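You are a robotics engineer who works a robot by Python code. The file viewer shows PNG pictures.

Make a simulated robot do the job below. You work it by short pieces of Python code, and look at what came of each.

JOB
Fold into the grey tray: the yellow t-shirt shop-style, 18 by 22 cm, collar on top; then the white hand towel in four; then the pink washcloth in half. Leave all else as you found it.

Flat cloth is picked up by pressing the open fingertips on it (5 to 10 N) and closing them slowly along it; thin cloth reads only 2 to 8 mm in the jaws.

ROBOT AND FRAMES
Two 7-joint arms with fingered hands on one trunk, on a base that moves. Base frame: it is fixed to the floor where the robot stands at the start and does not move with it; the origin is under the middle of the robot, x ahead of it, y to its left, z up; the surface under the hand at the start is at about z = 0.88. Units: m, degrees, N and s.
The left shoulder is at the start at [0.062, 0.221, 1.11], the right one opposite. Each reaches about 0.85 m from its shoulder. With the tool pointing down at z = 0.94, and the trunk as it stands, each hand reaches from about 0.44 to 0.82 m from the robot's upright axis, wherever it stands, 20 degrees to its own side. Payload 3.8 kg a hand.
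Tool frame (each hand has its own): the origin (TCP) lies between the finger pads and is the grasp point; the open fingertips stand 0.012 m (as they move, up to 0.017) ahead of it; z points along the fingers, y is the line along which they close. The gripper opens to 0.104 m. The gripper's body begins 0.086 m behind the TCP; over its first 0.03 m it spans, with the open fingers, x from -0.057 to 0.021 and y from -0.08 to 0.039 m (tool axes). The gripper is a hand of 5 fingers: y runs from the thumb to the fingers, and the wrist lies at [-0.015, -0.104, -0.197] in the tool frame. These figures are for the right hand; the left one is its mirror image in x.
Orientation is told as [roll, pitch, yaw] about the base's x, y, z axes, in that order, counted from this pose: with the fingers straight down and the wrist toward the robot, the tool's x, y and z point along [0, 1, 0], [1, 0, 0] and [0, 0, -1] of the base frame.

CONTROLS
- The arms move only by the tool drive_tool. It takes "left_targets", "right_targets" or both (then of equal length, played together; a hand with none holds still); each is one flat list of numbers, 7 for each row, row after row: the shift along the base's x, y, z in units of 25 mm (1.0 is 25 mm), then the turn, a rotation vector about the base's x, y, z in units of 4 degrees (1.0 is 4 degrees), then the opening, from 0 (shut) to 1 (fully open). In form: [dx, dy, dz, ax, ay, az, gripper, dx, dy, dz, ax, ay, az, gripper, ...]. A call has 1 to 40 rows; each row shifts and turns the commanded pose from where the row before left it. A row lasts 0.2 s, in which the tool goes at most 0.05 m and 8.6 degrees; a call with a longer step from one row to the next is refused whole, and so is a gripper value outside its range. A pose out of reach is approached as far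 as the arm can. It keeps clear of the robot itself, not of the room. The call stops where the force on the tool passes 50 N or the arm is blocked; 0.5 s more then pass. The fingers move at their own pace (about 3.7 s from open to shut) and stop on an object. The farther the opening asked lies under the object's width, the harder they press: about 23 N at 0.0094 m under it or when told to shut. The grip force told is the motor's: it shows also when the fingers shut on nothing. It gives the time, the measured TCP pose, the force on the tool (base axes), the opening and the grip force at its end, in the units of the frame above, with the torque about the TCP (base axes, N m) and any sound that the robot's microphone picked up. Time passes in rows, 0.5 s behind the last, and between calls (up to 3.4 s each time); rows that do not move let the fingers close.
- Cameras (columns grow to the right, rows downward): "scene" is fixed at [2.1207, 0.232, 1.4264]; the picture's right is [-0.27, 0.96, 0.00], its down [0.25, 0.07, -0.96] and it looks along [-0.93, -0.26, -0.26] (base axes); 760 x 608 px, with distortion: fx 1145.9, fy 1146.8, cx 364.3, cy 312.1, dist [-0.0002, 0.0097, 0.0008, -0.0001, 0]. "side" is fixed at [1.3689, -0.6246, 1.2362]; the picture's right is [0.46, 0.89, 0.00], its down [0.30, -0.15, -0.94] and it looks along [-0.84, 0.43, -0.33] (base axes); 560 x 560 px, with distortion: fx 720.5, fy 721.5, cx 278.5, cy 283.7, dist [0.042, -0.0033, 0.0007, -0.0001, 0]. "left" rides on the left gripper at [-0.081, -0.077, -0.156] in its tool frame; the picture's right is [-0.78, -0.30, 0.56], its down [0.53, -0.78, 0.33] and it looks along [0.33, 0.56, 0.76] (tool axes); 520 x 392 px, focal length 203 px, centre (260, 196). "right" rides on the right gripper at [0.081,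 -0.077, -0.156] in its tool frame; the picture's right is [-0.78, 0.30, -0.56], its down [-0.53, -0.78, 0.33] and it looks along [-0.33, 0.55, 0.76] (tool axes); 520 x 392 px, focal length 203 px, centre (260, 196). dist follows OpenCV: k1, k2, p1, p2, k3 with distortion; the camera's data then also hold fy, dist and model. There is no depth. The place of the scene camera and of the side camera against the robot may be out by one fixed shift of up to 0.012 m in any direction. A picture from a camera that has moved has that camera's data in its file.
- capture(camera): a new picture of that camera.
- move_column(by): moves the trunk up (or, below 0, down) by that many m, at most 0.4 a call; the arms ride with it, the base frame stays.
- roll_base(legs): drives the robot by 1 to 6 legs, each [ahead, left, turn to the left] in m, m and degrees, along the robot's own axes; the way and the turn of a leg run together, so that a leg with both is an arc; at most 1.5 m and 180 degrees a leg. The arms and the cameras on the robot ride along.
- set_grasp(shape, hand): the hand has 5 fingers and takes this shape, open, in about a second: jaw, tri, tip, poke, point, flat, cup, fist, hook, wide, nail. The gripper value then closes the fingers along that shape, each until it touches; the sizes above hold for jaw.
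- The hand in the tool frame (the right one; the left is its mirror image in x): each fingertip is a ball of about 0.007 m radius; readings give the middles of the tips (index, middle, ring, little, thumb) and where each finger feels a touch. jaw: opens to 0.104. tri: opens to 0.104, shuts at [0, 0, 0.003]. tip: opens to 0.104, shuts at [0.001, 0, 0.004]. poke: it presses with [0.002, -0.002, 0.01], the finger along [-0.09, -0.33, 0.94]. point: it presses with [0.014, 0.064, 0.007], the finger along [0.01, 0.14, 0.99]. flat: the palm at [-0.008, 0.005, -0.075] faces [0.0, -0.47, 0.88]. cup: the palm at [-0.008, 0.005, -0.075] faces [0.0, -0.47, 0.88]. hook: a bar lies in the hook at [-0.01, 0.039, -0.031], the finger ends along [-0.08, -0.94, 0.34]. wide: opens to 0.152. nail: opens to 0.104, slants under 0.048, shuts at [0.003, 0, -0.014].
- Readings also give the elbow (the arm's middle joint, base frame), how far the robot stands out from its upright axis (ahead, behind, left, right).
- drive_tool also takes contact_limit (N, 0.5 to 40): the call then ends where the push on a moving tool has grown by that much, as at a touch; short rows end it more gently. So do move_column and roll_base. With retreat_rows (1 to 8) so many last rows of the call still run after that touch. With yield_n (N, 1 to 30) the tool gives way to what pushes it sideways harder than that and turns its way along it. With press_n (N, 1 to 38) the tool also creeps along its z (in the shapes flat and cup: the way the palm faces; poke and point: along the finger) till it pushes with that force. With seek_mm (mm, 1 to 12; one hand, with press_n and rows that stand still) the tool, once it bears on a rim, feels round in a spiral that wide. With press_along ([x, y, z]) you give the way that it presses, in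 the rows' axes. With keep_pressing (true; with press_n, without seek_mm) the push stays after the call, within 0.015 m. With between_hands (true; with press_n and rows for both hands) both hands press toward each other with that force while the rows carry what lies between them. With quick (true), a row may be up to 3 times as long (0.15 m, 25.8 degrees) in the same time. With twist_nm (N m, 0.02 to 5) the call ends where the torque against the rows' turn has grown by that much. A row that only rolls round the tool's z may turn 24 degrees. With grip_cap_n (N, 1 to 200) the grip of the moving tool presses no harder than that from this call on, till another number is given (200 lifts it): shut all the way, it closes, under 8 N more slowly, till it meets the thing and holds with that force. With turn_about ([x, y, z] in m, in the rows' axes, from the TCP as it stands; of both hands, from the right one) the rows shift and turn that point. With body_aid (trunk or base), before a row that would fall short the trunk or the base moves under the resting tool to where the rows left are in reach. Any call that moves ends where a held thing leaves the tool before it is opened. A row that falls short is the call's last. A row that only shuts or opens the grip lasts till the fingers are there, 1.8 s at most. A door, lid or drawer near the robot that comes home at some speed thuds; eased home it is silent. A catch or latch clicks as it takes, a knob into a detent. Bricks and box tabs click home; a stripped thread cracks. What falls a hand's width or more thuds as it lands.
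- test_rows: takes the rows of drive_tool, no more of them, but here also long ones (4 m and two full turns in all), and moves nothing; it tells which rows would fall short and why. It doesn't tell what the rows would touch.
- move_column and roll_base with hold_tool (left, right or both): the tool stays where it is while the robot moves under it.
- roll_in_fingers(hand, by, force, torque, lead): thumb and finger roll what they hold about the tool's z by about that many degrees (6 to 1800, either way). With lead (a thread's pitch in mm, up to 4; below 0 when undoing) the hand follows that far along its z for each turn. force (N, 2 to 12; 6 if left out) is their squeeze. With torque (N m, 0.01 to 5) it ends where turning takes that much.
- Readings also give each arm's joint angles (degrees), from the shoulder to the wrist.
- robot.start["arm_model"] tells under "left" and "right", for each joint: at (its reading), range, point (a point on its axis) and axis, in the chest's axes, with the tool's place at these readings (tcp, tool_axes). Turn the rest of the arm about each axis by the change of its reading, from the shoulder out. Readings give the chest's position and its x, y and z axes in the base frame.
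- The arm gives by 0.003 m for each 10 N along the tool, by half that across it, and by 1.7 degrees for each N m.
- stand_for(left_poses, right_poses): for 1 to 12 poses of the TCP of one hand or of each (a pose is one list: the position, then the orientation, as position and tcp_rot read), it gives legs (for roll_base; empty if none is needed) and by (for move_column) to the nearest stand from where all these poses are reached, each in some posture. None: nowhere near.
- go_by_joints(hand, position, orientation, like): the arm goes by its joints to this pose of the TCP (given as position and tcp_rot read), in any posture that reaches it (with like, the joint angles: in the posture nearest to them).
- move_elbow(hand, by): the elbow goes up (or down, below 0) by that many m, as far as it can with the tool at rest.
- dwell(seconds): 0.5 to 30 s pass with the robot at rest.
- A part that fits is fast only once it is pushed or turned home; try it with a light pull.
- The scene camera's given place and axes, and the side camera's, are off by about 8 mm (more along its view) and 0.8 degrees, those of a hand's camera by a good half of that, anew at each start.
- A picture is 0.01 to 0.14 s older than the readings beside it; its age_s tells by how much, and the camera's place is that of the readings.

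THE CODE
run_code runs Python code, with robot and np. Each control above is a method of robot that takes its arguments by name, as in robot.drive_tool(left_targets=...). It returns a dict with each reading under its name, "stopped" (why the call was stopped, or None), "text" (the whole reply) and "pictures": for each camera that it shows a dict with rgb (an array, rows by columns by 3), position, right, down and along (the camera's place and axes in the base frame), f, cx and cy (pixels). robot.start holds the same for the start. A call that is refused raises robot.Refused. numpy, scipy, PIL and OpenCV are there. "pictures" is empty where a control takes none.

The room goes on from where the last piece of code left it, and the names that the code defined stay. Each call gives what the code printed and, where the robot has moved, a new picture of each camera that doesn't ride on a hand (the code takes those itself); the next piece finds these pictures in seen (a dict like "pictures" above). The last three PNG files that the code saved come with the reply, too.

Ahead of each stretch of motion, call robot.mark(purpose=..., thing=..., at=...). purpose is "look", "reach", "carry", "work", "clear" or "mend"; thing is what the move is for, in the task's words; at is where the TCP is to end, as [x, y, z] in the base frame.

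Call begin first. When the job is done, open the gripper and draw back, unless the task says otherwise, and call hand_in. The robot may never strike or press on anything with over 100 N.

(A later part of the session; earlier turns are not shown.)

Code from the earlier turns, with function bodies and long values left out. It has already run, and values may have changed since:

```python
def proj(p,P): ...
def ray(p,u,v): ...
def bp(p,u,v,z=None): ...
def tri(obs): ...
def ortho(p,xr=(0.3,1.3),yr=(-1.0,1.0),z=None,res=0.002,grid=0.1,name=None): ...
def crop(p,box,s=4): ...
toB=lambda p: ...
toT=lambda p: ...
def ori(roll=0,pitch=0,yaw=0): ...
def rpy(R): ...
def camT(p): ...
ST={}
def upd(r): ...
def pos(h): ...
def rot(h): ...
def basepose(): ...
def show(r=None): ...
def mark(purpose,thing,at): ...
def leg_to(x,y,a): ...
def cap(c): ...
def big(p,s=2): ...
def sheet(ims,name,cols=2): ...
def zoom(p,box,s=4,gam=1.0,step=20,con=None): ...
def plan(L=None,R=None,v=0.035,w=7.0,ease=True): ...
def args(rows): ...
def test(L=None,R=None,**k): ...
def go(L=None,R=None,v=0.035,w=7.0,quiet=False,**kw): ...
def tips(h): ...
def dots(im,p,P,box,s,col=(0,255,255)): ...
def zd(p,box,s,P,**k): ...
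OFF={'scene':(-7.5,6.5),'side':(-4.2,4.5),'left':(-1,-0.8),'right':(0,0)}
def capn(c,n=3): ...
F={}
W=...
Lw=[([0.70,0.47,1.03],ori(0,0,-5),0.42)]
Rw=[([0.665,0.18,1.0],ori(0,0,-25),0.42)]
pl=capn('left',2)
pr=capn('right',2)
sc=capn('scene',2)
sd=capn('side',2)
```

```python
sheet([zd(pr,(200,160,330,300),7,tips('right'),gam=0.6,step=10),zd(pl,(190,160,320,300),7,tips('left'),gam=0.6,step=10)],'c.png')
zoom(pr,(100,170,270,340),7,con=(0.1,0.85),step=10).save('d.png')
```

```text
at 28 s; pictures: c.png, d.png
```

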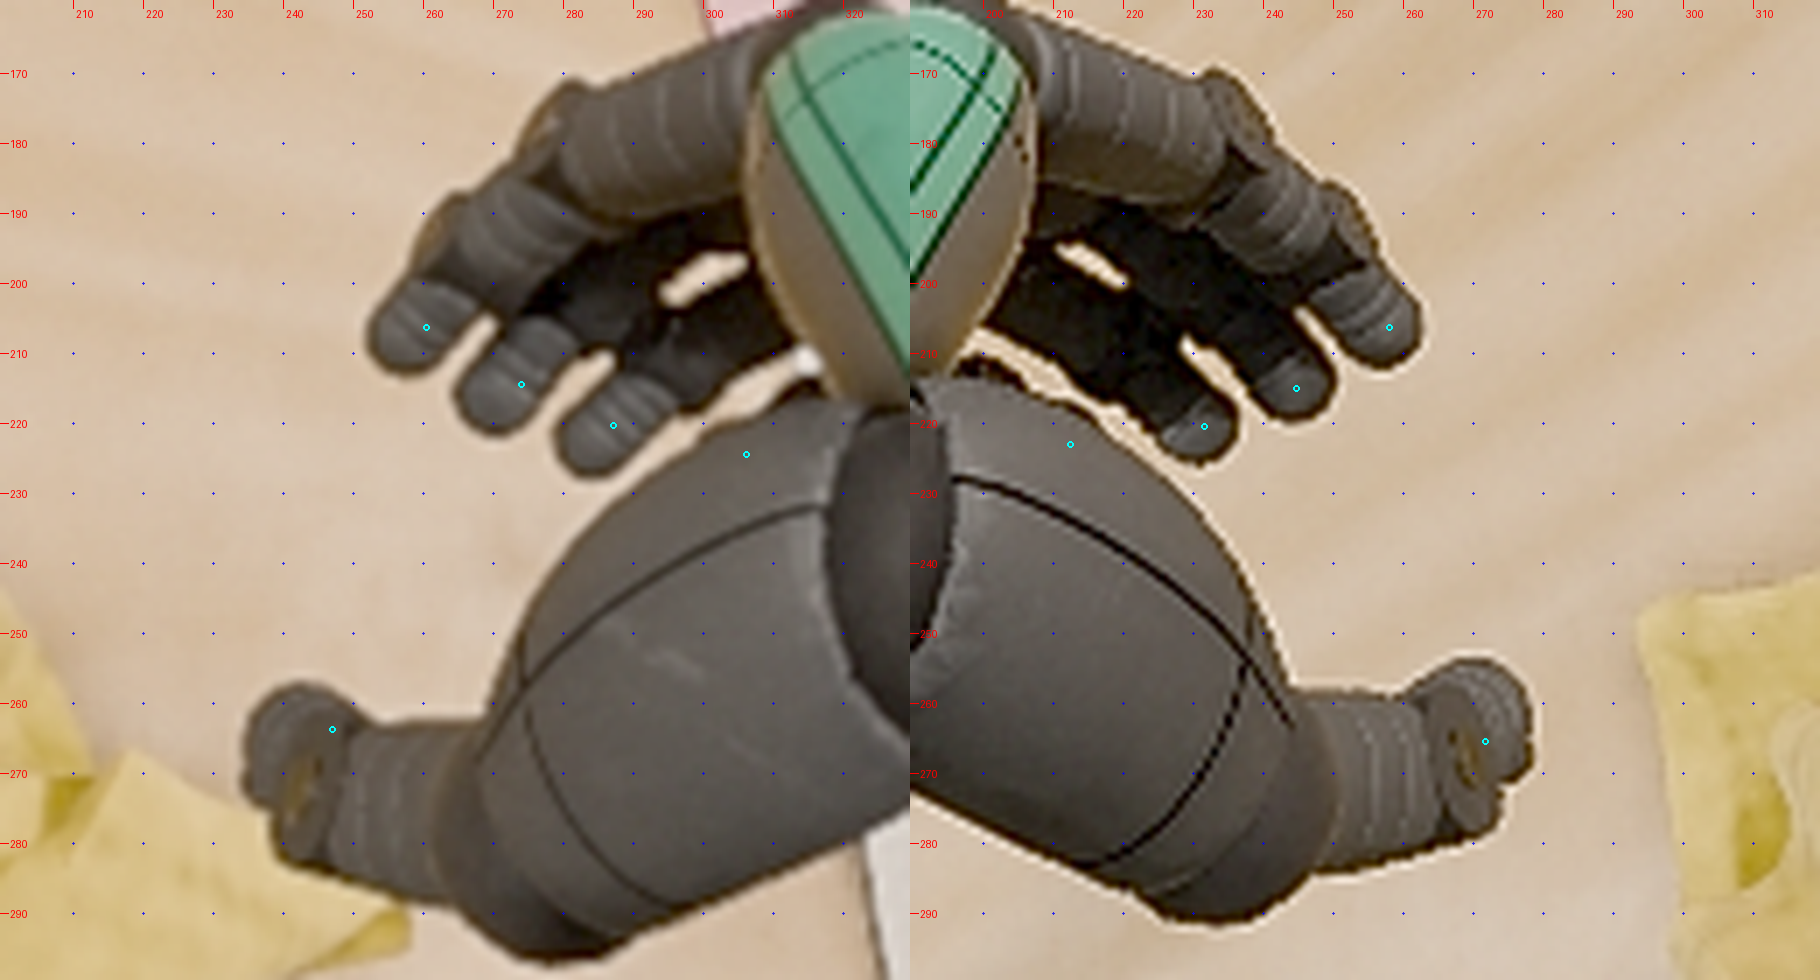

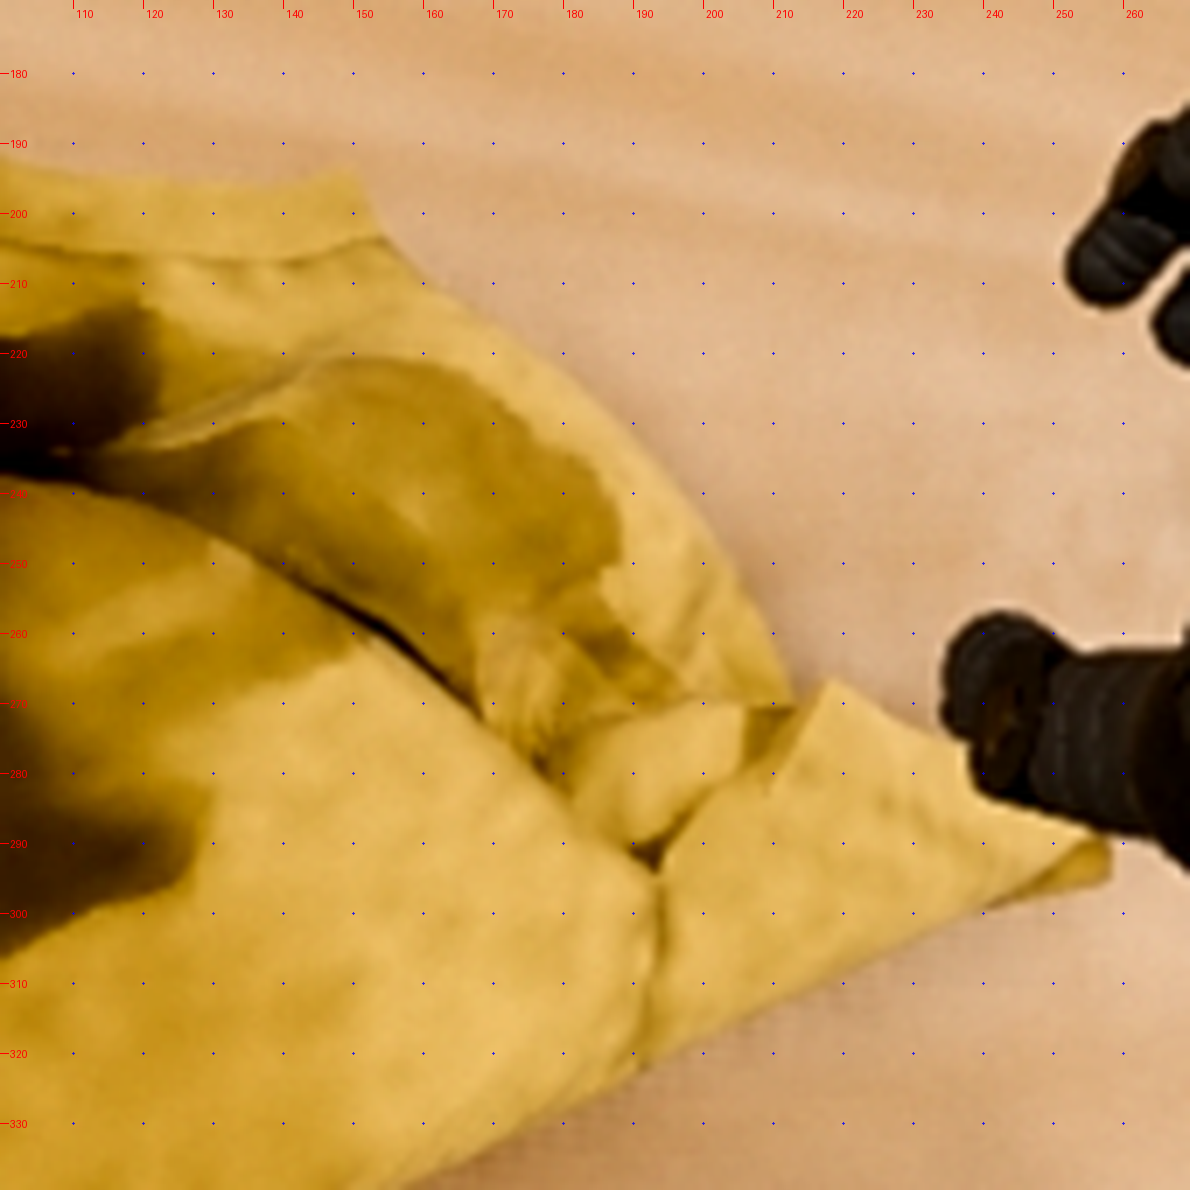

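```python
OFF['right']=(-3.3,1.2);OFF['left']=(-1.8,-1.2)
pr=capn('right',1);pl=capn('left',1)
for q in((150,194),(185,228),(200,246),(212,270),(218,267),(160,260)): print(q,bp(pr,*q,0.887))
print(bp(pl,450,138,0.885))
s=bp(pr,199,245,0.887); Ra=ori(0,0,-18); g=s-0.013*Ra[:,1]; print(g)
test(R=[([g[0],g[1],0.89],Ra,0.3),([0.66,0.14,1.22],ori(0,-20,-10),0.3)])
```

```text
(150, 194) [0.733  0.2617 0.887 ]
(185, 228) [0.6931 0.2156 0.887 ]
(200, 246) [0.6705 0.1946 0.887 ]
(212, 270) [0.6398 0.177  0.887 ]
(218, 267) [0.6434 0.1686 0.887 ]
(160, 260) [0.6531 0.2417 0.887 ]
[0.7288 0.2442 0.885 ]
[0.6594 0.2    0.887 ]
14 rows: every row is in reach
right fingertips at the last pose, as now bent (base frame): [[0.694, -0.111, 1.227], [0.685, -0.125, 1.227], [0.677, -0.139, 1.231], [0.666, -0.151, 1.242], [0.643, -0.088, 1.207]]
at 28 s; pictures: scene, side
```

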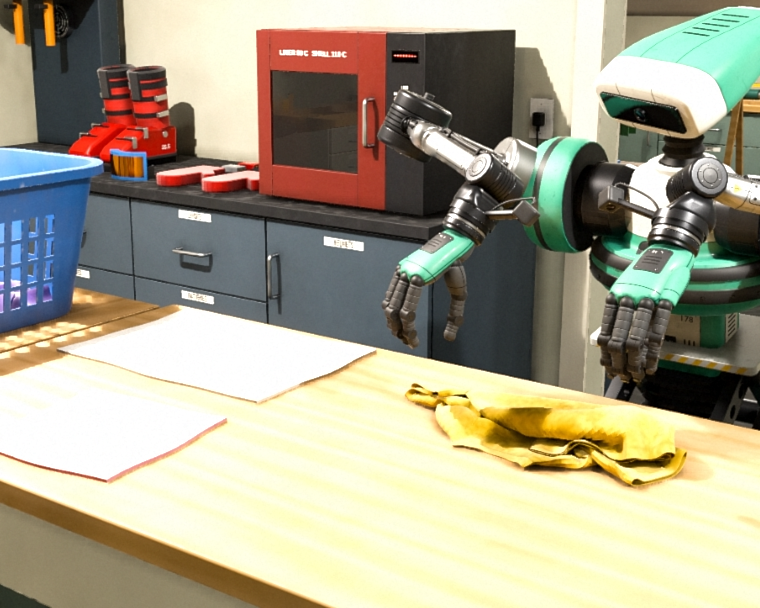

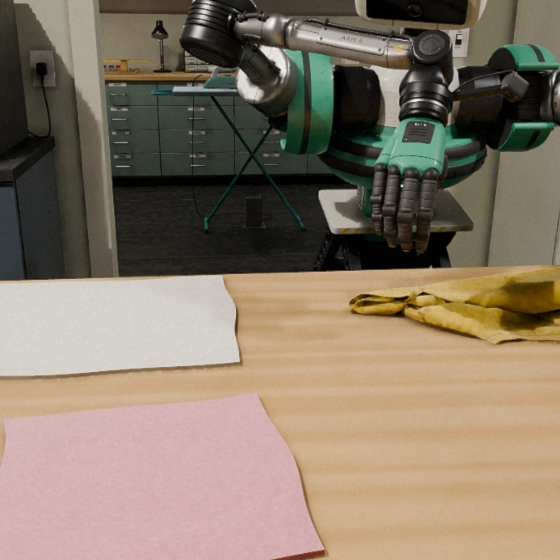

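```python
mark('reach','yellow t-shirt',[g[0],g[1],0.892])
go(R=[([g[0],g[1],0.93],Ra,0.32,3),([g[0],g[1],0.90],Ra,0.32,2)],quiet=True)
r=go(R=[(None,None,0.32,4)],press_n=6)
print(ST['right_fingertips'])
pr=capn('right',1); a=zoom(pr,(130,130,370,340),4,con=(0.05,0.85))
r=go(R=[(None,None,0.24,1),(None,None,0.16,1),(None,None,0.08,1),(None,None,0.0,1),(None,None,0.0,3)],press_n=6)
print(ST['right_fingertips'])
pr=capn('right',1); sheet([a,zoom(pr,(130,130,370,340),4,con=(0.05,0.85))],'e.png')
```

```text
["right joints allow a turn about the tool's z of: [0.0, -110.0]"]
t 31.0 stopped None base [ 0.084  0.308 -0.4  ] chest [0.106 0.31  1.118]
left [0.6999 0.4697 1.0304] [-0.1 -0.1 -5.3] F [-0.  -0.4  0.6] w 0.0441 g 0.1 q [108.8, 46.2, -82.1, 94.4, 71.2, -76.4, 44.8] elb [0.37 0.72 1.15]
right [0.6595 0.2    0.896 ] [ -0.    0.1 -17.9] F [-0.4 -0.   6.1] w 0.0325 g 0.2 q [-59.7, 146.8, 63.9, 103.2, 64.4, -70.7, 94.2] elb [ 0.39 -0.05  1.19]
['left_mean force: [-0.21, -0.36, 0.63]', 'right_mean force: [-0.01, 0.07, 2.32]', "right joints allow a turn about the tool's z of: [0.0, -110.0]"]
[[0.0058, 0.0238, 0.0037], [-0.0109, 0.0243, 0.0042], [-0.027, 0.0238, 0.0], [-0.0436, 0.0265, -0.0122], [0.0006, -0.0237, 0.0025]]
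t 33.9 stopped None base [ 0.084  0.308 -0.4  ] chest [0.106 0.31  1.118]
left [0.7    0.4696 1.0304] [-0.1 -0.1 -5.3] F [-0.3 -0.2  0.4] w 0.0441 g 0.0 q [108.8, 46.2, -82.1, 94.4, 71.2, -76.5, 44.7] elb [0.37 0.72 1.15]
right [0.6599 0.2002 0.8937] [  0.1  -0.3 -17.9] F [ 0.5 -0.4  6.6] w 0.0073 g 23.3 q [-59.8, 146.9, 63.6, 103.4, 63.7, -70.5, 95.0] elb [ 0.39 -0.05  1.19]
['left_mean force: [-0.25, -0.2, 0.56]', 'right_mean force: [0.26, -0.76, 5.46]', 'right_touch: [[0.0098, 0.0118, 0.0118], -, -, -, -]', "right joints allow a turn about the tool's z of: [0.0, -110.0]"]
[[0.0062, 0.0121, 0.0033], [-0.0113, 0.0081, 0.0028], [-0.028, 0.0061, 0.0009], [-0.0426, 0.0085, -0.012], [0.002, -0.0006, -0.0017]]
at 34 s; pictures: scene, side, e.png
```

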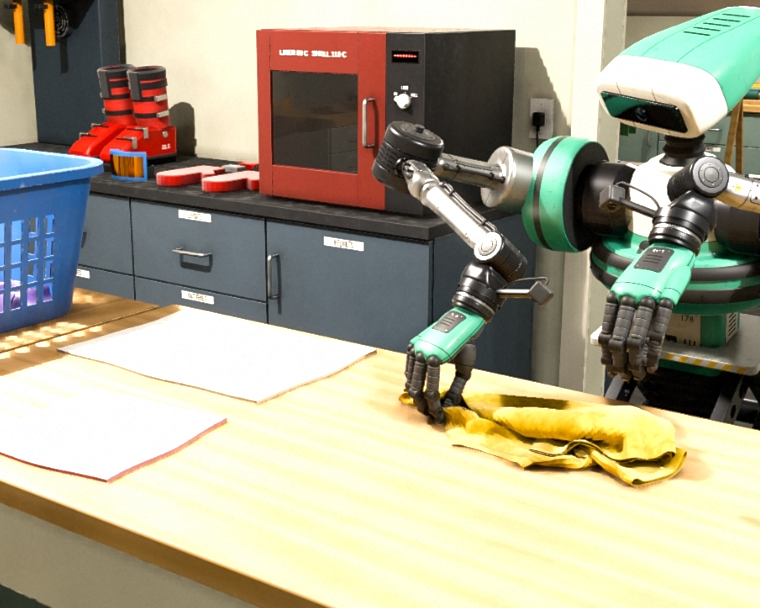

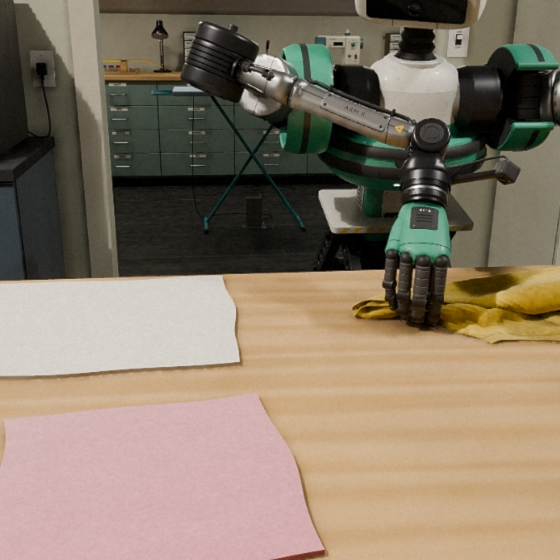

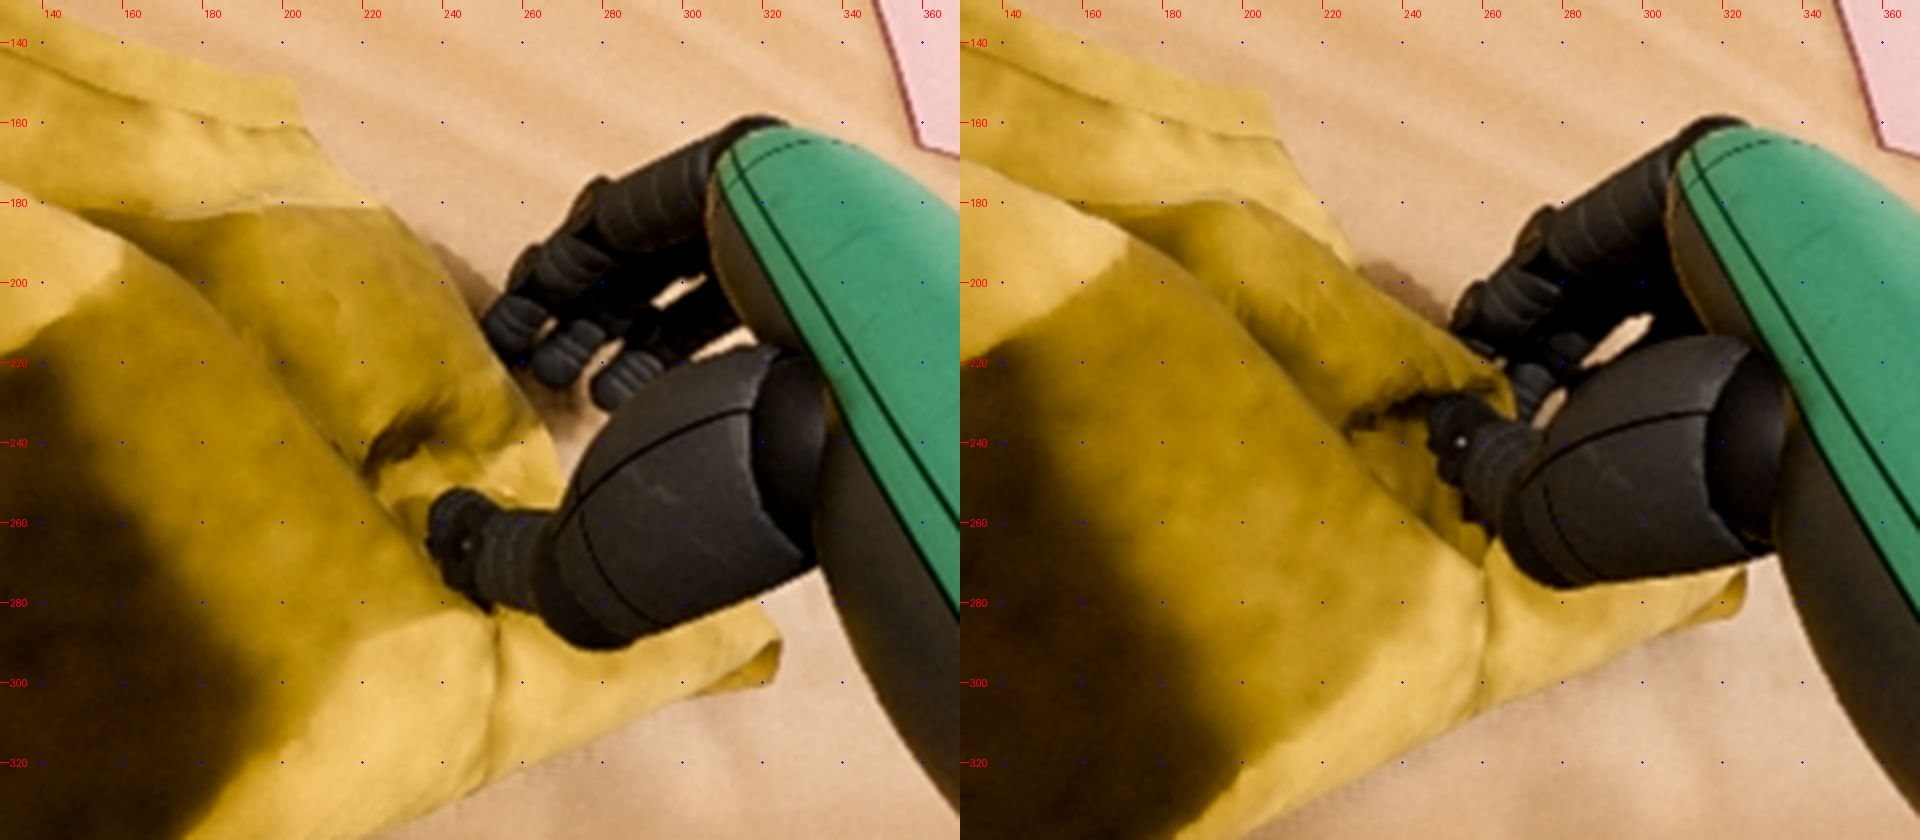

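```python
mark('work','yellow t-shirt',[0.68,0.15,1.25])
go(R=[([0.662,0.2,0.92],None,0,2),([0.68,0.15,1.25],ori(0,-15,-8),0)],v=0.03)
robot.capture(camera='side');robot.capture(camera='side')
pl=capn('left',1);pr=capn('right',1);sc=capn('scene',1);sd=capn('side',1)
sheet([zoom(sc,(340,120,640,480),3,gam=1.5),zoom(sd,(320,0,560,360),3,con=(0.0,0.8)),big(pl,1.6),big(pr,1.6)],'f.png',2)
```

```text
t 37.2 stopped None base [ 0.084  0.308 -0.4  ] chest [0.107 0.31  1.118]
left [0.7008 0.4696 1.0298] [-0.1 -0.1 -5.3] F [-0.2 -0.2  0.5] w 0.0441 g 0.0 q [108.9, 46.2, -82.1, 94.4, 71.3, -76.6, 44.7] elb [0.37 0.72 1.15]
right [0.6791 0.1496 1.2462] [ -0.3 -14.6  -7.9] F [-0.3 -0.4 -0.8] w 0.0066 g 22.6 q [-33.5, 142.6, 79.3, 86.9, 82.4, -80.5, 55.6] elb [ 0.32 -0.07  1.29]
["right joints allow a turn about the tool's z of: [10.0, -80.0]"]
at 38 s; pictures: scene, side, f.png
```

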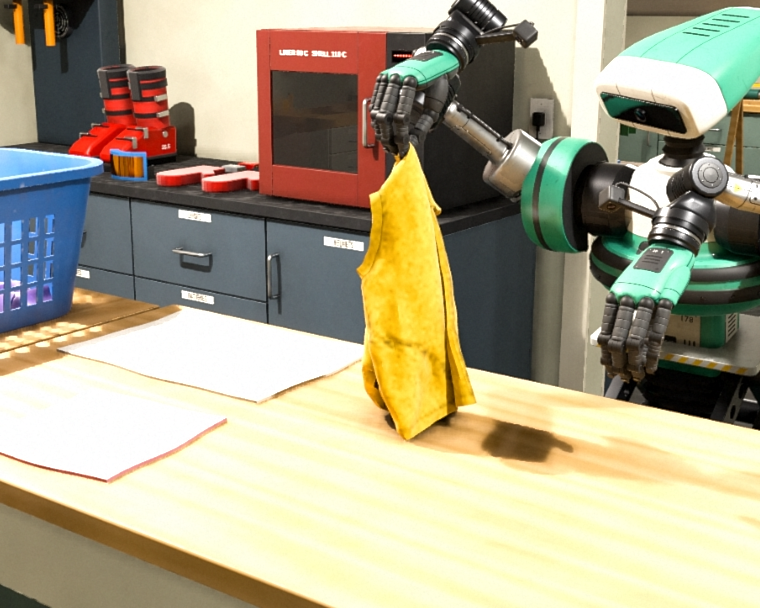

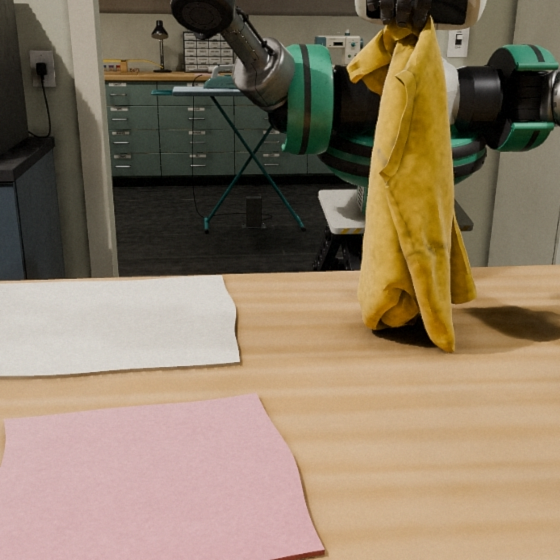

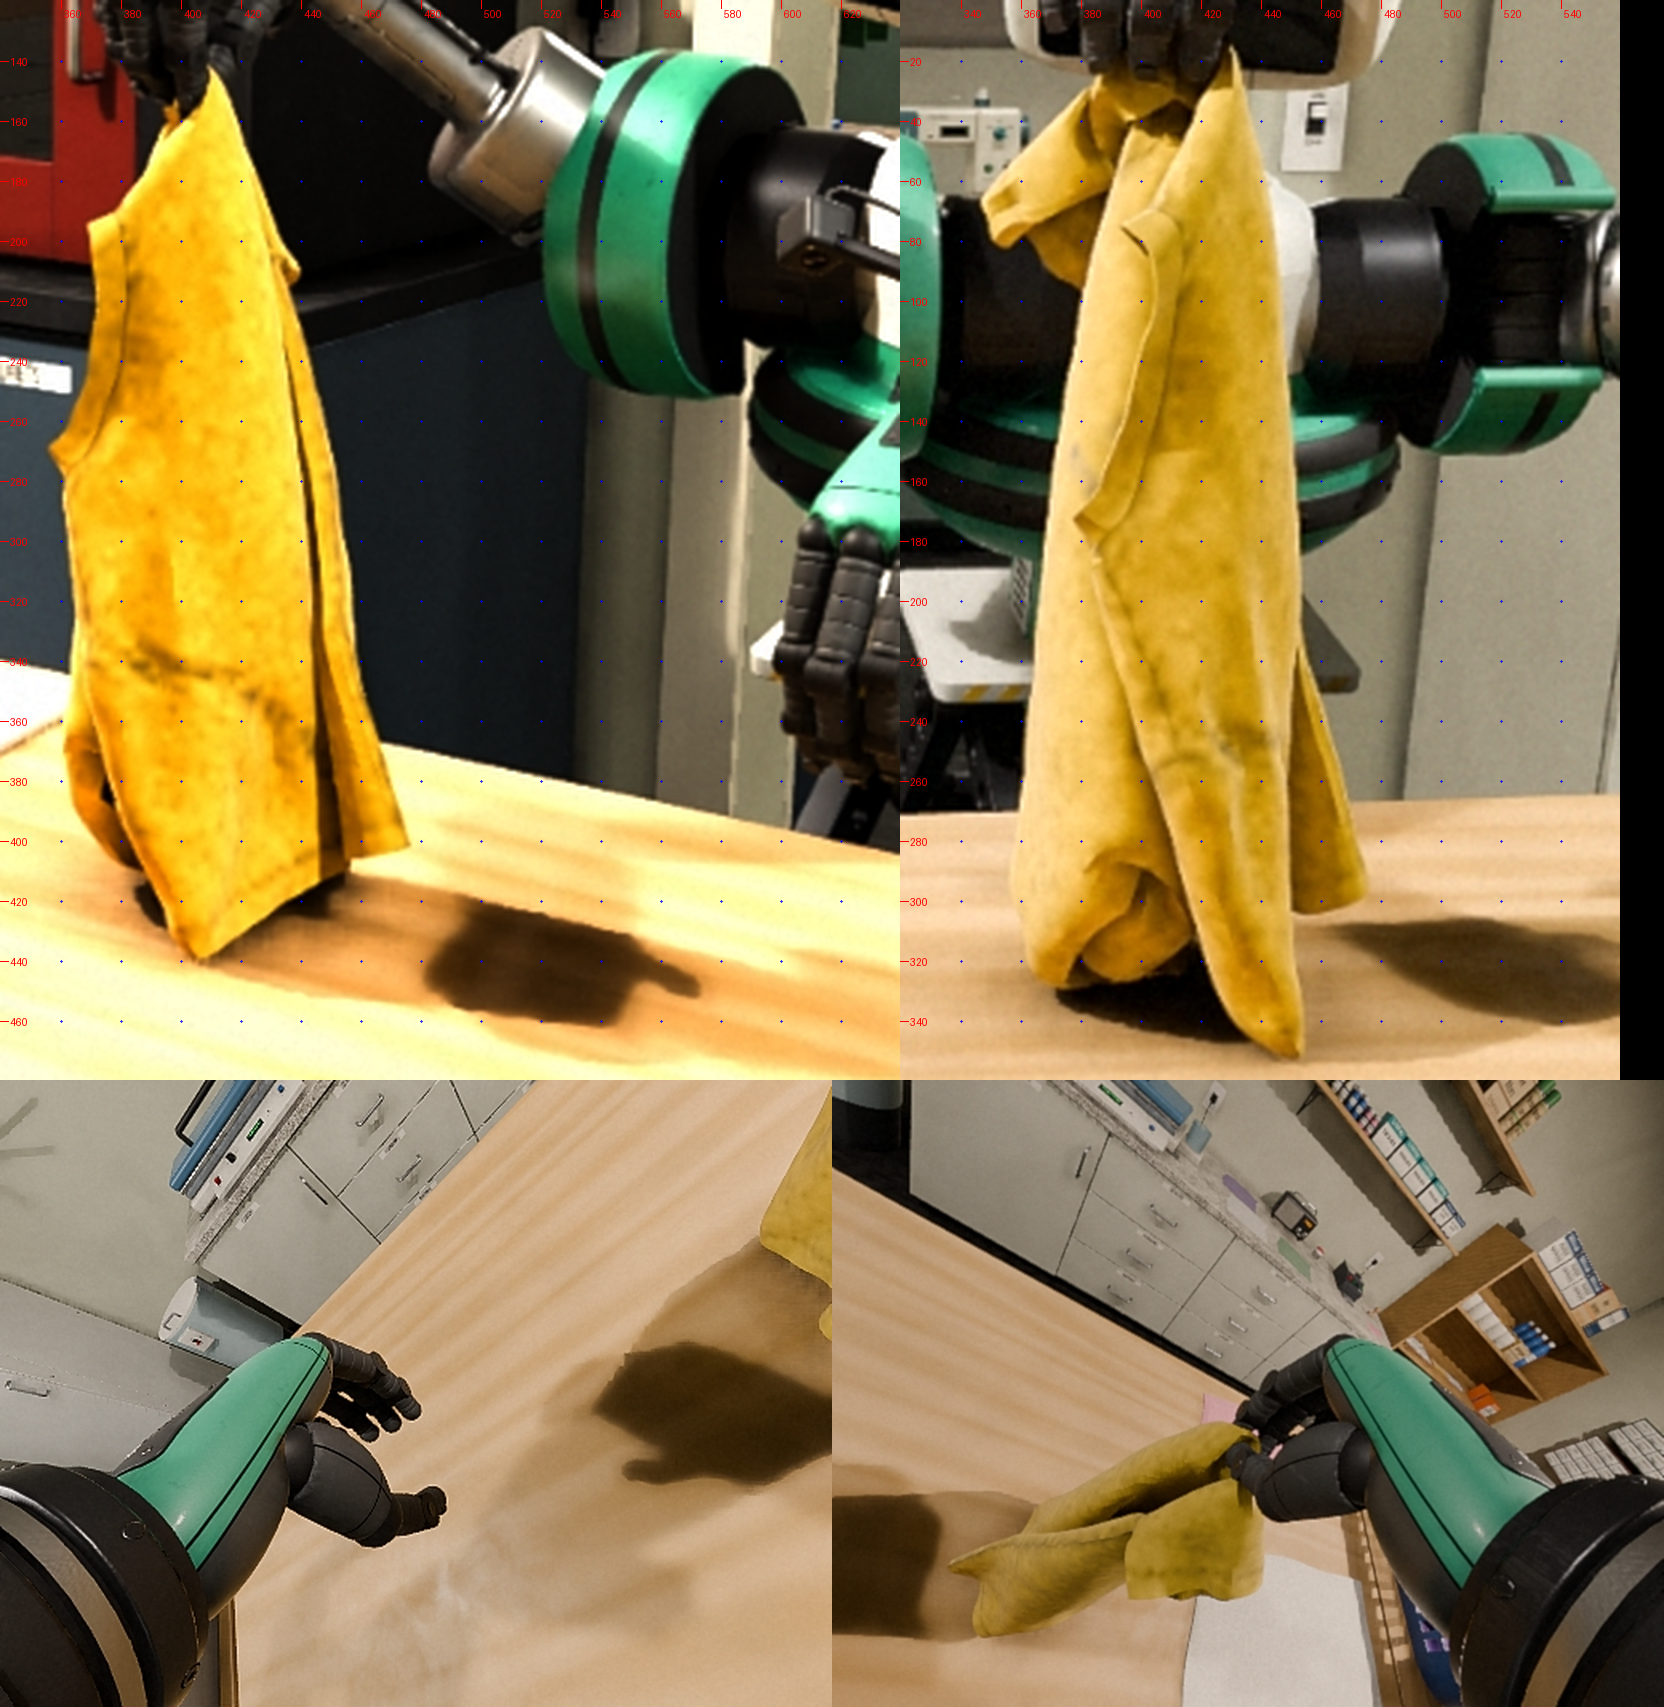

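```python
sc=capn('scene',1);sd=capn('side',1)
for n,(a,b) in dict(neckA=((370,194),(393,76)),neckB=((357,269),(378,173)),shB=((368,345),(403,253)),slB_top=((407,438),(452,351)),hemA=((476,401),(474,297))).items():
    X,e=tri([(sc,*a),(sd,*b)]);F[n]=X;print(n,X,np.round(e,4))
Rw=[([0.64,0.17,1.34],ori(0,-20,65),0)]; Lw=[([0.64,0.40,1.08],ori(-65,0,0),0.55)]
test(L=Lw,R=Rw)
test(L=Lw+[([0.64,0.25,1.07],ori(-65,0,0),0.55)],R=Rw+[(None,None,0)])
```

```text
neckA [0.7242 0.1158 1.1935] [0.0003 0.0003]
neckB [0.7337 0.1022 1.0941] [0.0016 0.0016]
shB [0.7491 0.1316 1.0034] [0.0016 0.0016]
slB_top [0.7536 0.196  0.8868] [0.0026 0.0026]
hemA [0.6741 0.2502 0.9245] [0.004 0.004]
11 rows: every row is in reach
left fingertips at the last pose, as now bent (base frame): [[0.765, 0.133, 1.085], [0.767, 0.14, 1.069], [0.772, 0.15, 1.056], [0.78, 0.165, 1.047], [0.71, 0.157, 1.08]]
right fingertips at the last pose, as now bent (base frame): [[0.662, -0.052, 1.341], [0.672, -0.068, 1.34], [0.681, -0.081, 1.342], [0.69, -0.095, 1.354], [0.656, -0.065, 1.341]]
16 rows: every row is in reach
left fingertips at the last pose, as now bent (base frame): [[0.712, -0.007, 1.075], [0.714, 0.0, 1.059], [0.719, 0.009, 1.046], [0.727, 0.025, 1.037], [0.657, 0.017, 1.07]]
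right fingertips at the last pose, as now bent (base frame): [[0.662, -0.052, 1.341], [0.672, -0.068, 1.34], [0.681, -0.081, 1.342], [0.69, -0.095, 1.354], [0.656, -0.065, 1.341]]
at 40 s; pictures: scene, side
```

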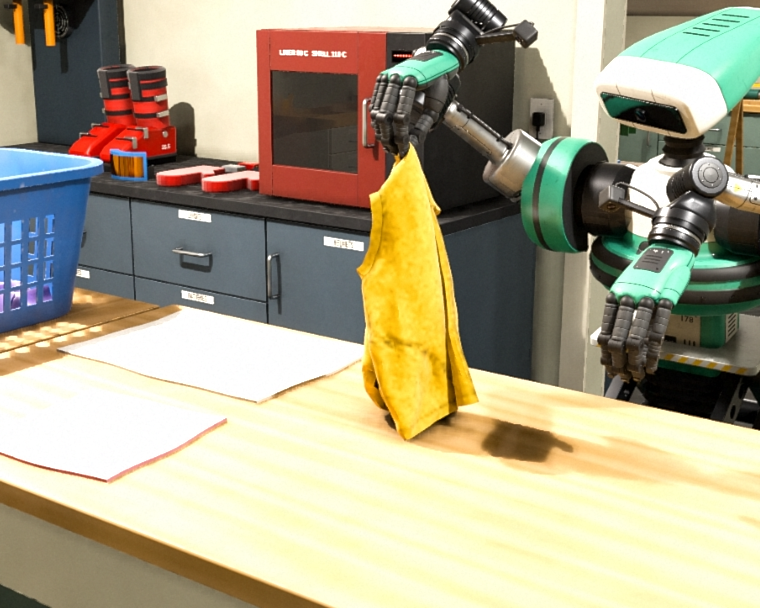

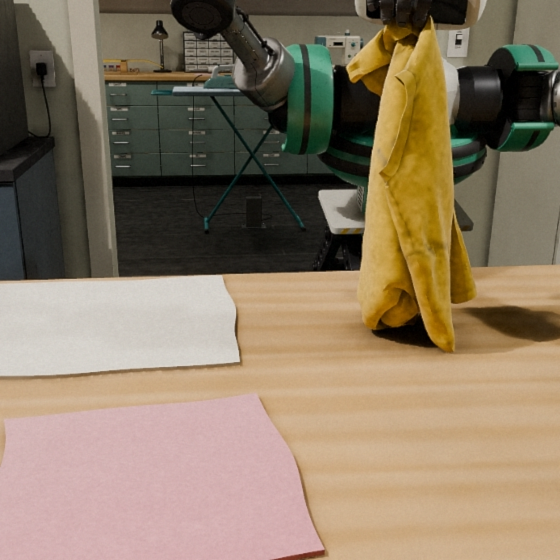

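```python
for p,o in (([0.60,0.17,1.38],(0,-30,97)),([0.60,0.17,1.38],(20,-30,97)),([0.60,0.17,1.38],(-20,-30,97)),([0.58,0.17,1.38],(0,-30,110))):
    print(p,o,ori(*o)[:,2]); test(R=[(p,ori(*o),0)])
```

```text
[0.6, 0.17, 1.38] (0, -30, 97) [-0.0609  0.4963 -0.866 ]
16 rows: right hand would fall short: row 14, 15, 16 (row 14: joint 2 at its end (1 is at the shoulder); short by 0.007 m and 5.0 degrees; the last pose is in reach with the trunk moved by 0.05 m; with body_aid the robot looks for a place from which the rows are in reach)
right fingertips at the last pose, as now bent (base frame): [[0.617, -0.039, 1.384], [0.633, -0.047, 1.383], [0.648, -0.054, 1.384], [0.663, -0.063, 1.395], [0.618, -0.053, 1.382]]
[0.6, 0.17, 1.38] (20, -30, 97) [-0.3967  0.4247 -0.8138]
17 rows: right hand would fall short: row 12, 13, 14, 15, 16, 17 (row 12: joint 2 at its end (1 is at the shoulder); short by 0.008 m and 6.0 degrees; no clear posture reaches the last pose from here; it does with the base 0.1 m ahead and 0.0 to the left and the trunk moved by 0.15; with body_aid the robot looks for a place from which the rows are in reach)
right fingertips at the last pose, as now bent (base frame): [[0.617, -0.039, 1.386], [0.633, -0.044, 1.379], [0.649, -0.048, 1.376], [0.667, -0.054, 1.381], [0.62, -0.053, 1.382]]
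[0.6, 0.17, 1.38] (-20, -30, 97) [ 0.2822  0.508  -0.8138]
15 rows: every row is in reach
right fingertips at the last pose, as now bent (base frame): [[0.619, -0.038, 1.381], [0.633, -0.049, 1.385], [0.645, -0.058, 1.391], [0.654, -0.068, 1.406], [0.618, -0.053, 1.38]]
[0.58, 0.17, 1.38] (0, -30, 110) [-0.171   0.4698 -0.866 ]
17 rows: right hand would fall short: row 14, 15, 16, 17 (row 14: joint 2 at its end (1 is at the shoulder); short by 0.008 m and 6.0 degrees; the last pose is in reach with the trunk moved by 0.1 m; with body_aid the robot looks for a place from which the rows are in reach)
right fingertips at the last pose, as now bent (base frame): [[0.596, -0.032, 1.384], [0.614, -0.036, 1.383], [0.63, -0.04, 1.384], [0.646, -0.045, 1.395], [0.601, -0.046, 1.381]]
at 40 s; pictures: scene, side
```

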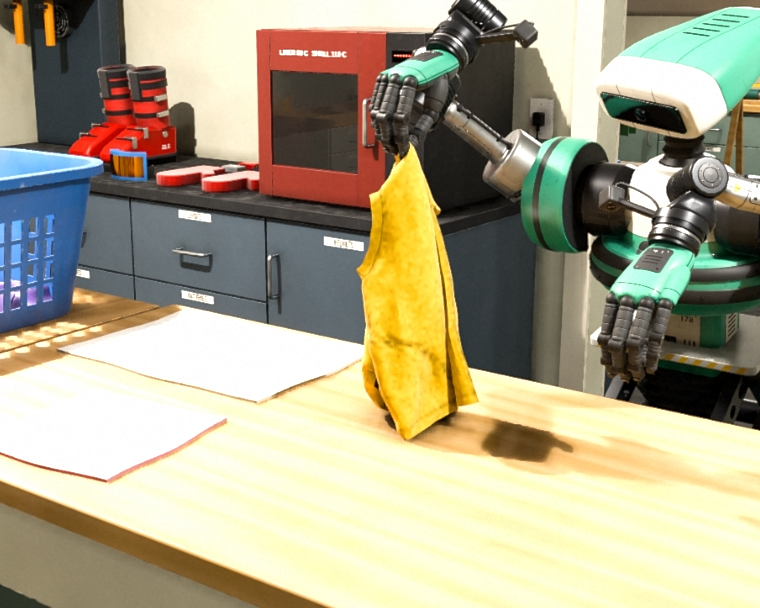

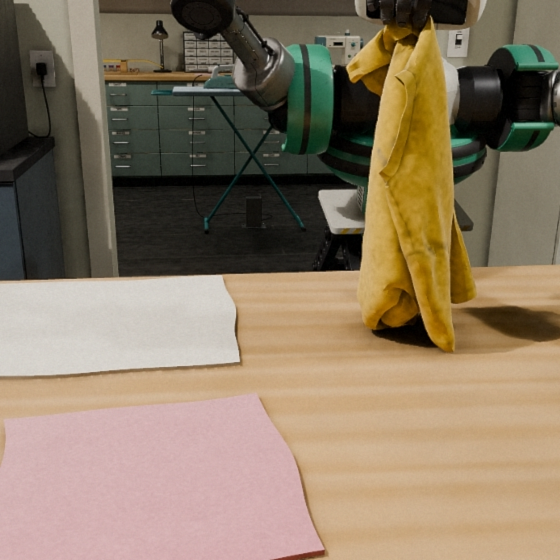

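```python
Rw=[([0.67,0.15,1.31],ori(-5,-20,10),0,3),([0.60,0.15,1.38],ori(-20,-30,97),0,14)]
Lw=[([0.69,0.46,1.05],ori(-12,0,-5),0.45,3),([0.63,0.38,1.15],ori(-65,0,-5),0.55,14)]
test(L=Lw,R=Rw)
mark('reach','yellow t-shirt',[0.63,0.38,1.15])
go(L=Lw,R=Rw)
for i in range(4): robot.capture(camera='side')
pl=capn('left',1);pr=capn('right',1);sc=capn('scene',1);sd=capn('side',1)
sheet([zoom(sc,(320,20,620,440),2.6,gam=1.5),zoom(sd,(290,0,560,340),3.2,con=(0.0,0.8)),big(pl,1.6),big(pr,1.6)],'g.png',2)
```

```text
17 rows: every row is in reach
left fingertips at the last pose, as now bent (base frame): [[0.747, 0.117, 1.153], [0.75, 0.124, 1.138], [0.755, 0.133, 1.125], [0.765, 0.148, 1.116], [0.695, 0.146, 1.149]]
right fingertips at the last pose, as now bent (base frame): [[0.612, -0.056, 1.381], [0.626, -0.067, 1.386], [0.639, -0.076, 1.392], [0.647, -0.086, 1.407], [0.611, -0.071, 1.38]]
t 43.6 stopped None base [ 0.084  0.308 -0.4  ] chest [0.107 0.31  1.118]
left [0.6295 0.3817 1.1496] [-64.9   0.1  -5. ] F [-0.9 -3.5  0. ] w 0.0549 g 0.1 q [92.7, 62.6, -62.4, 108.7, 106.0, -41.4, 61.6] elb [0.31 0.78 1.1 ]
right [0.5993 0.1499 1.3807] [-19.8 -30.2  96.9] F [-0.7  0.6 -1.3] w 0.0066 g 22.8 q [-48.3, 142.7, 113.8, 50.4, 141.0, -90.1, -55.1] elb [ 0.35 -0.07  1.25]
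["left joints allow a turn about the tool's z of: [150.0, -130.0]", "right joints allow a turn about the tool's z of: [140.0, -10.0]"]
at 44 s; pictures: scene, side, g.png
```

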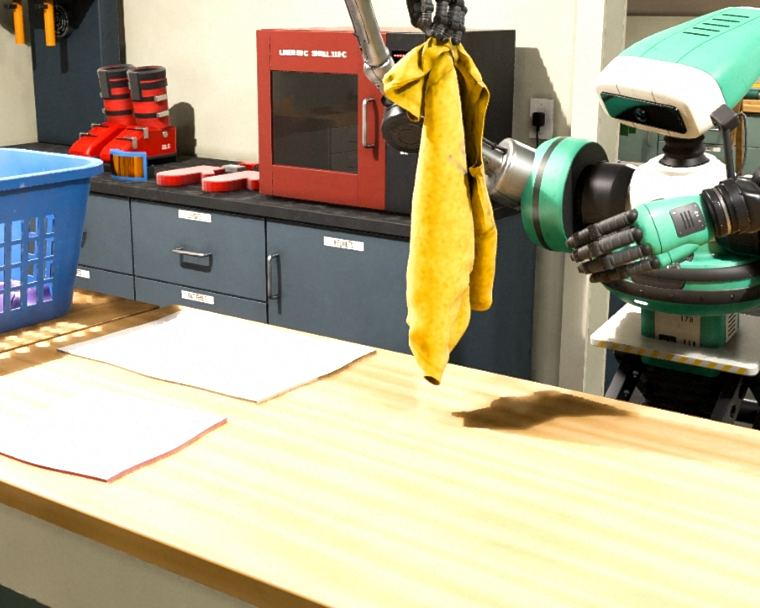

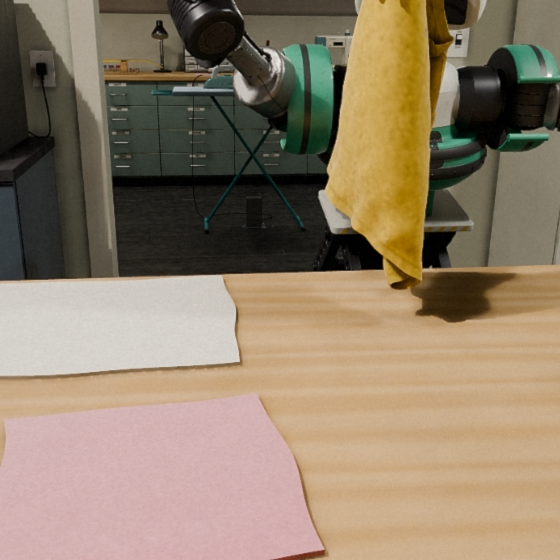

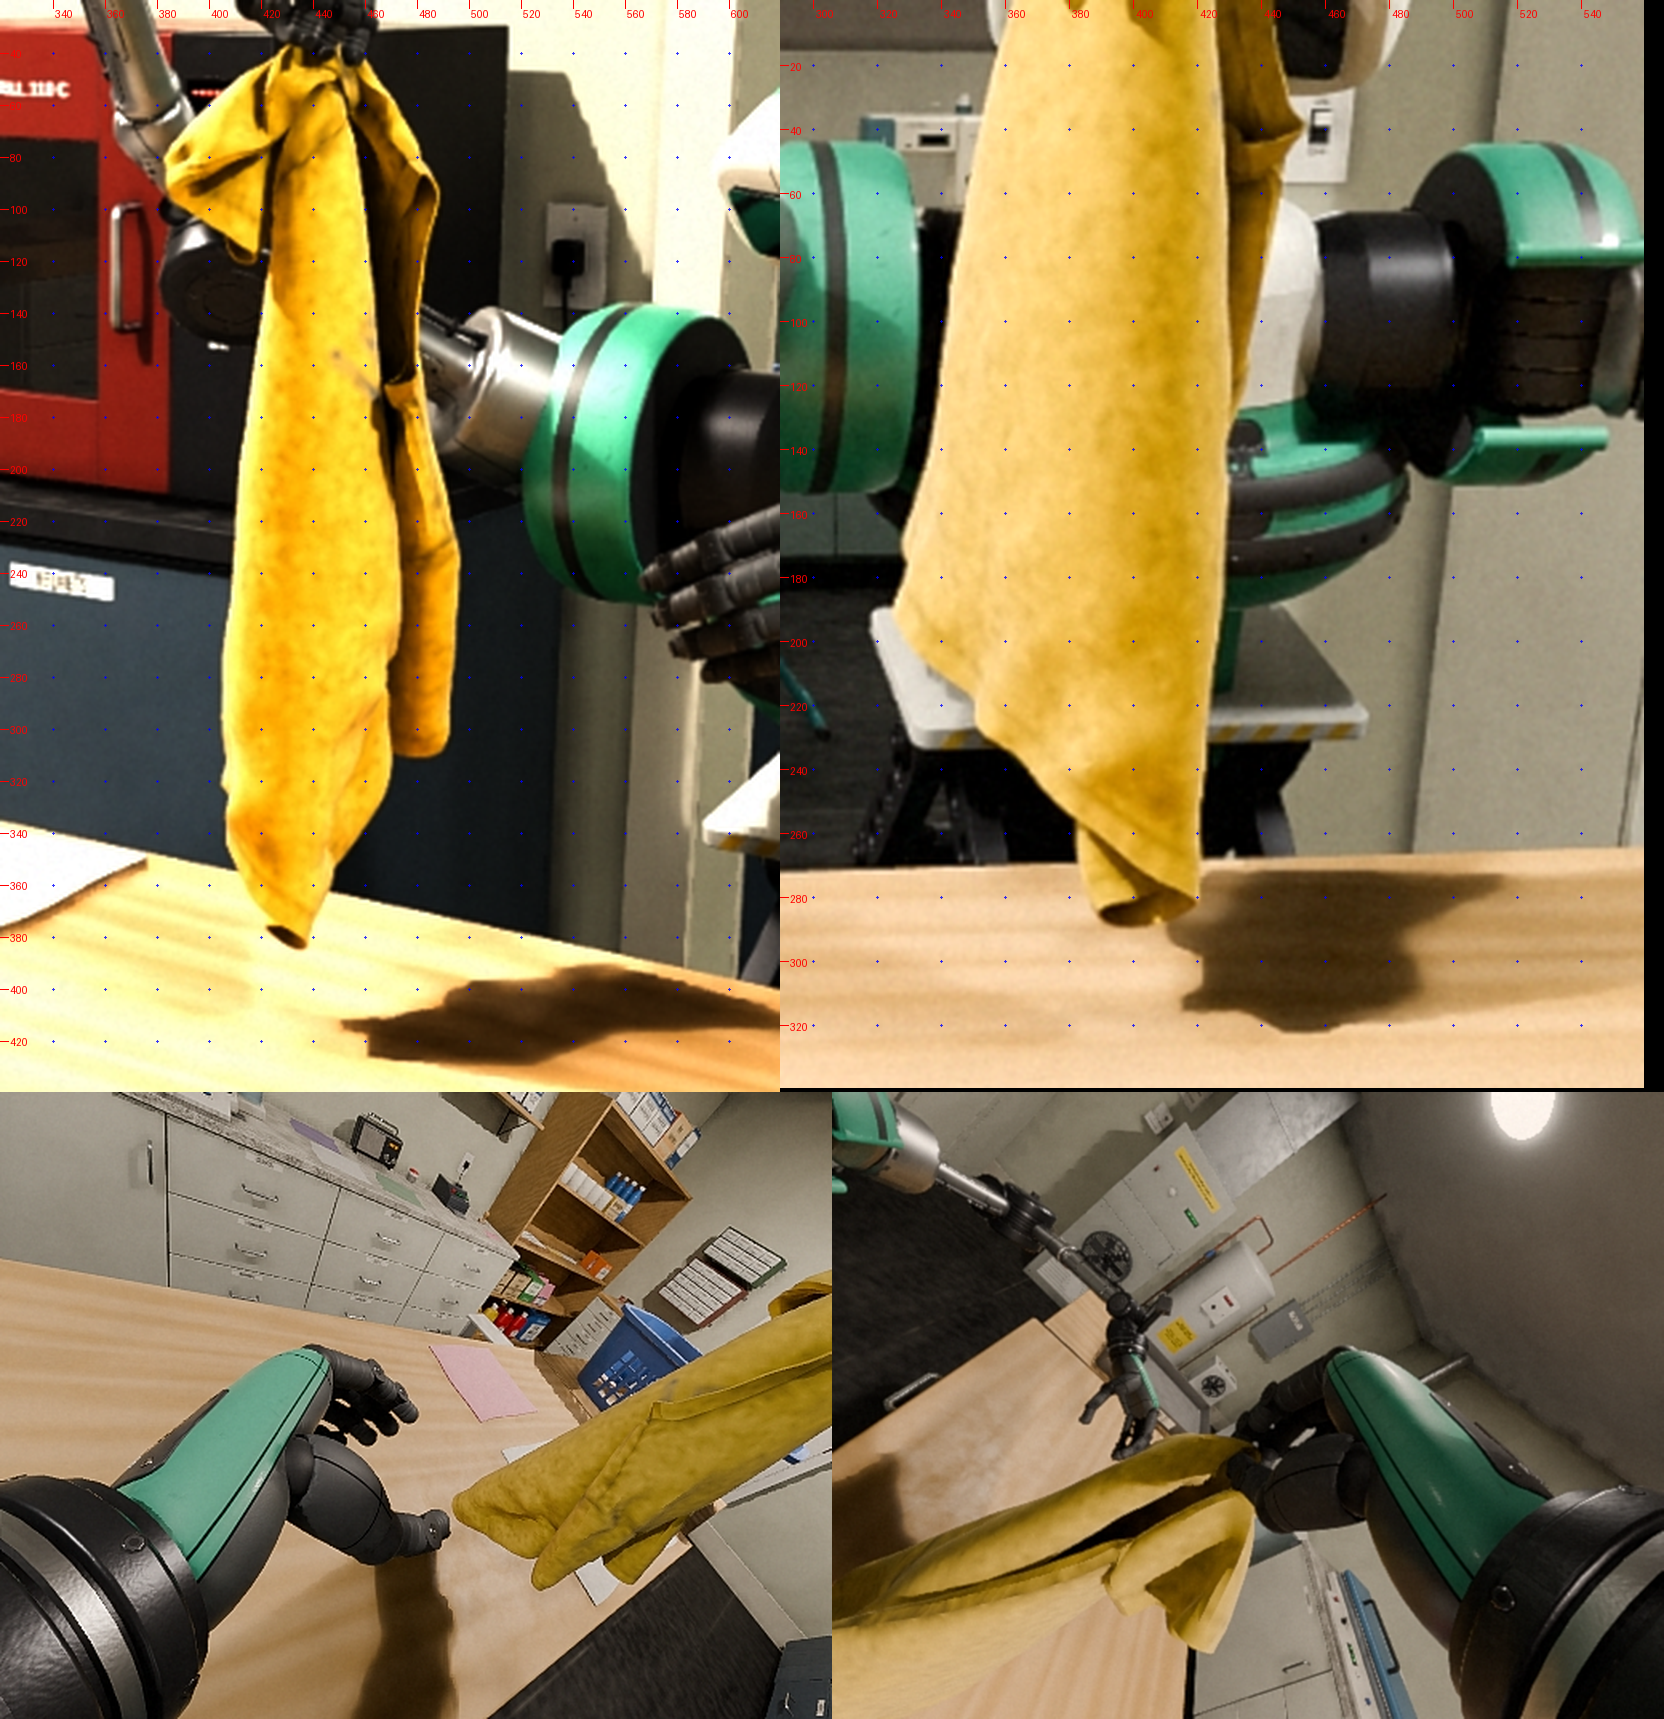

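```python
pl=capn('left',1);sc=capn('scene',1);pr=capn('right',1)
sheet([zoom(sc,(400,60,520,330),4.5,gam=1.3,step=10),zoom(pl,(270,100,520,330),5,con=(0,0.7),step=10)],'h.png',2)
print(pl['position'],sc['position'],sd['position'])
```

```text
[0.5624 0.4939 1.2898] [1.9035 0.9633 1.4264] [ 1.5011 -0.103   1.2362]
at 45 s; pictures: h.png
```

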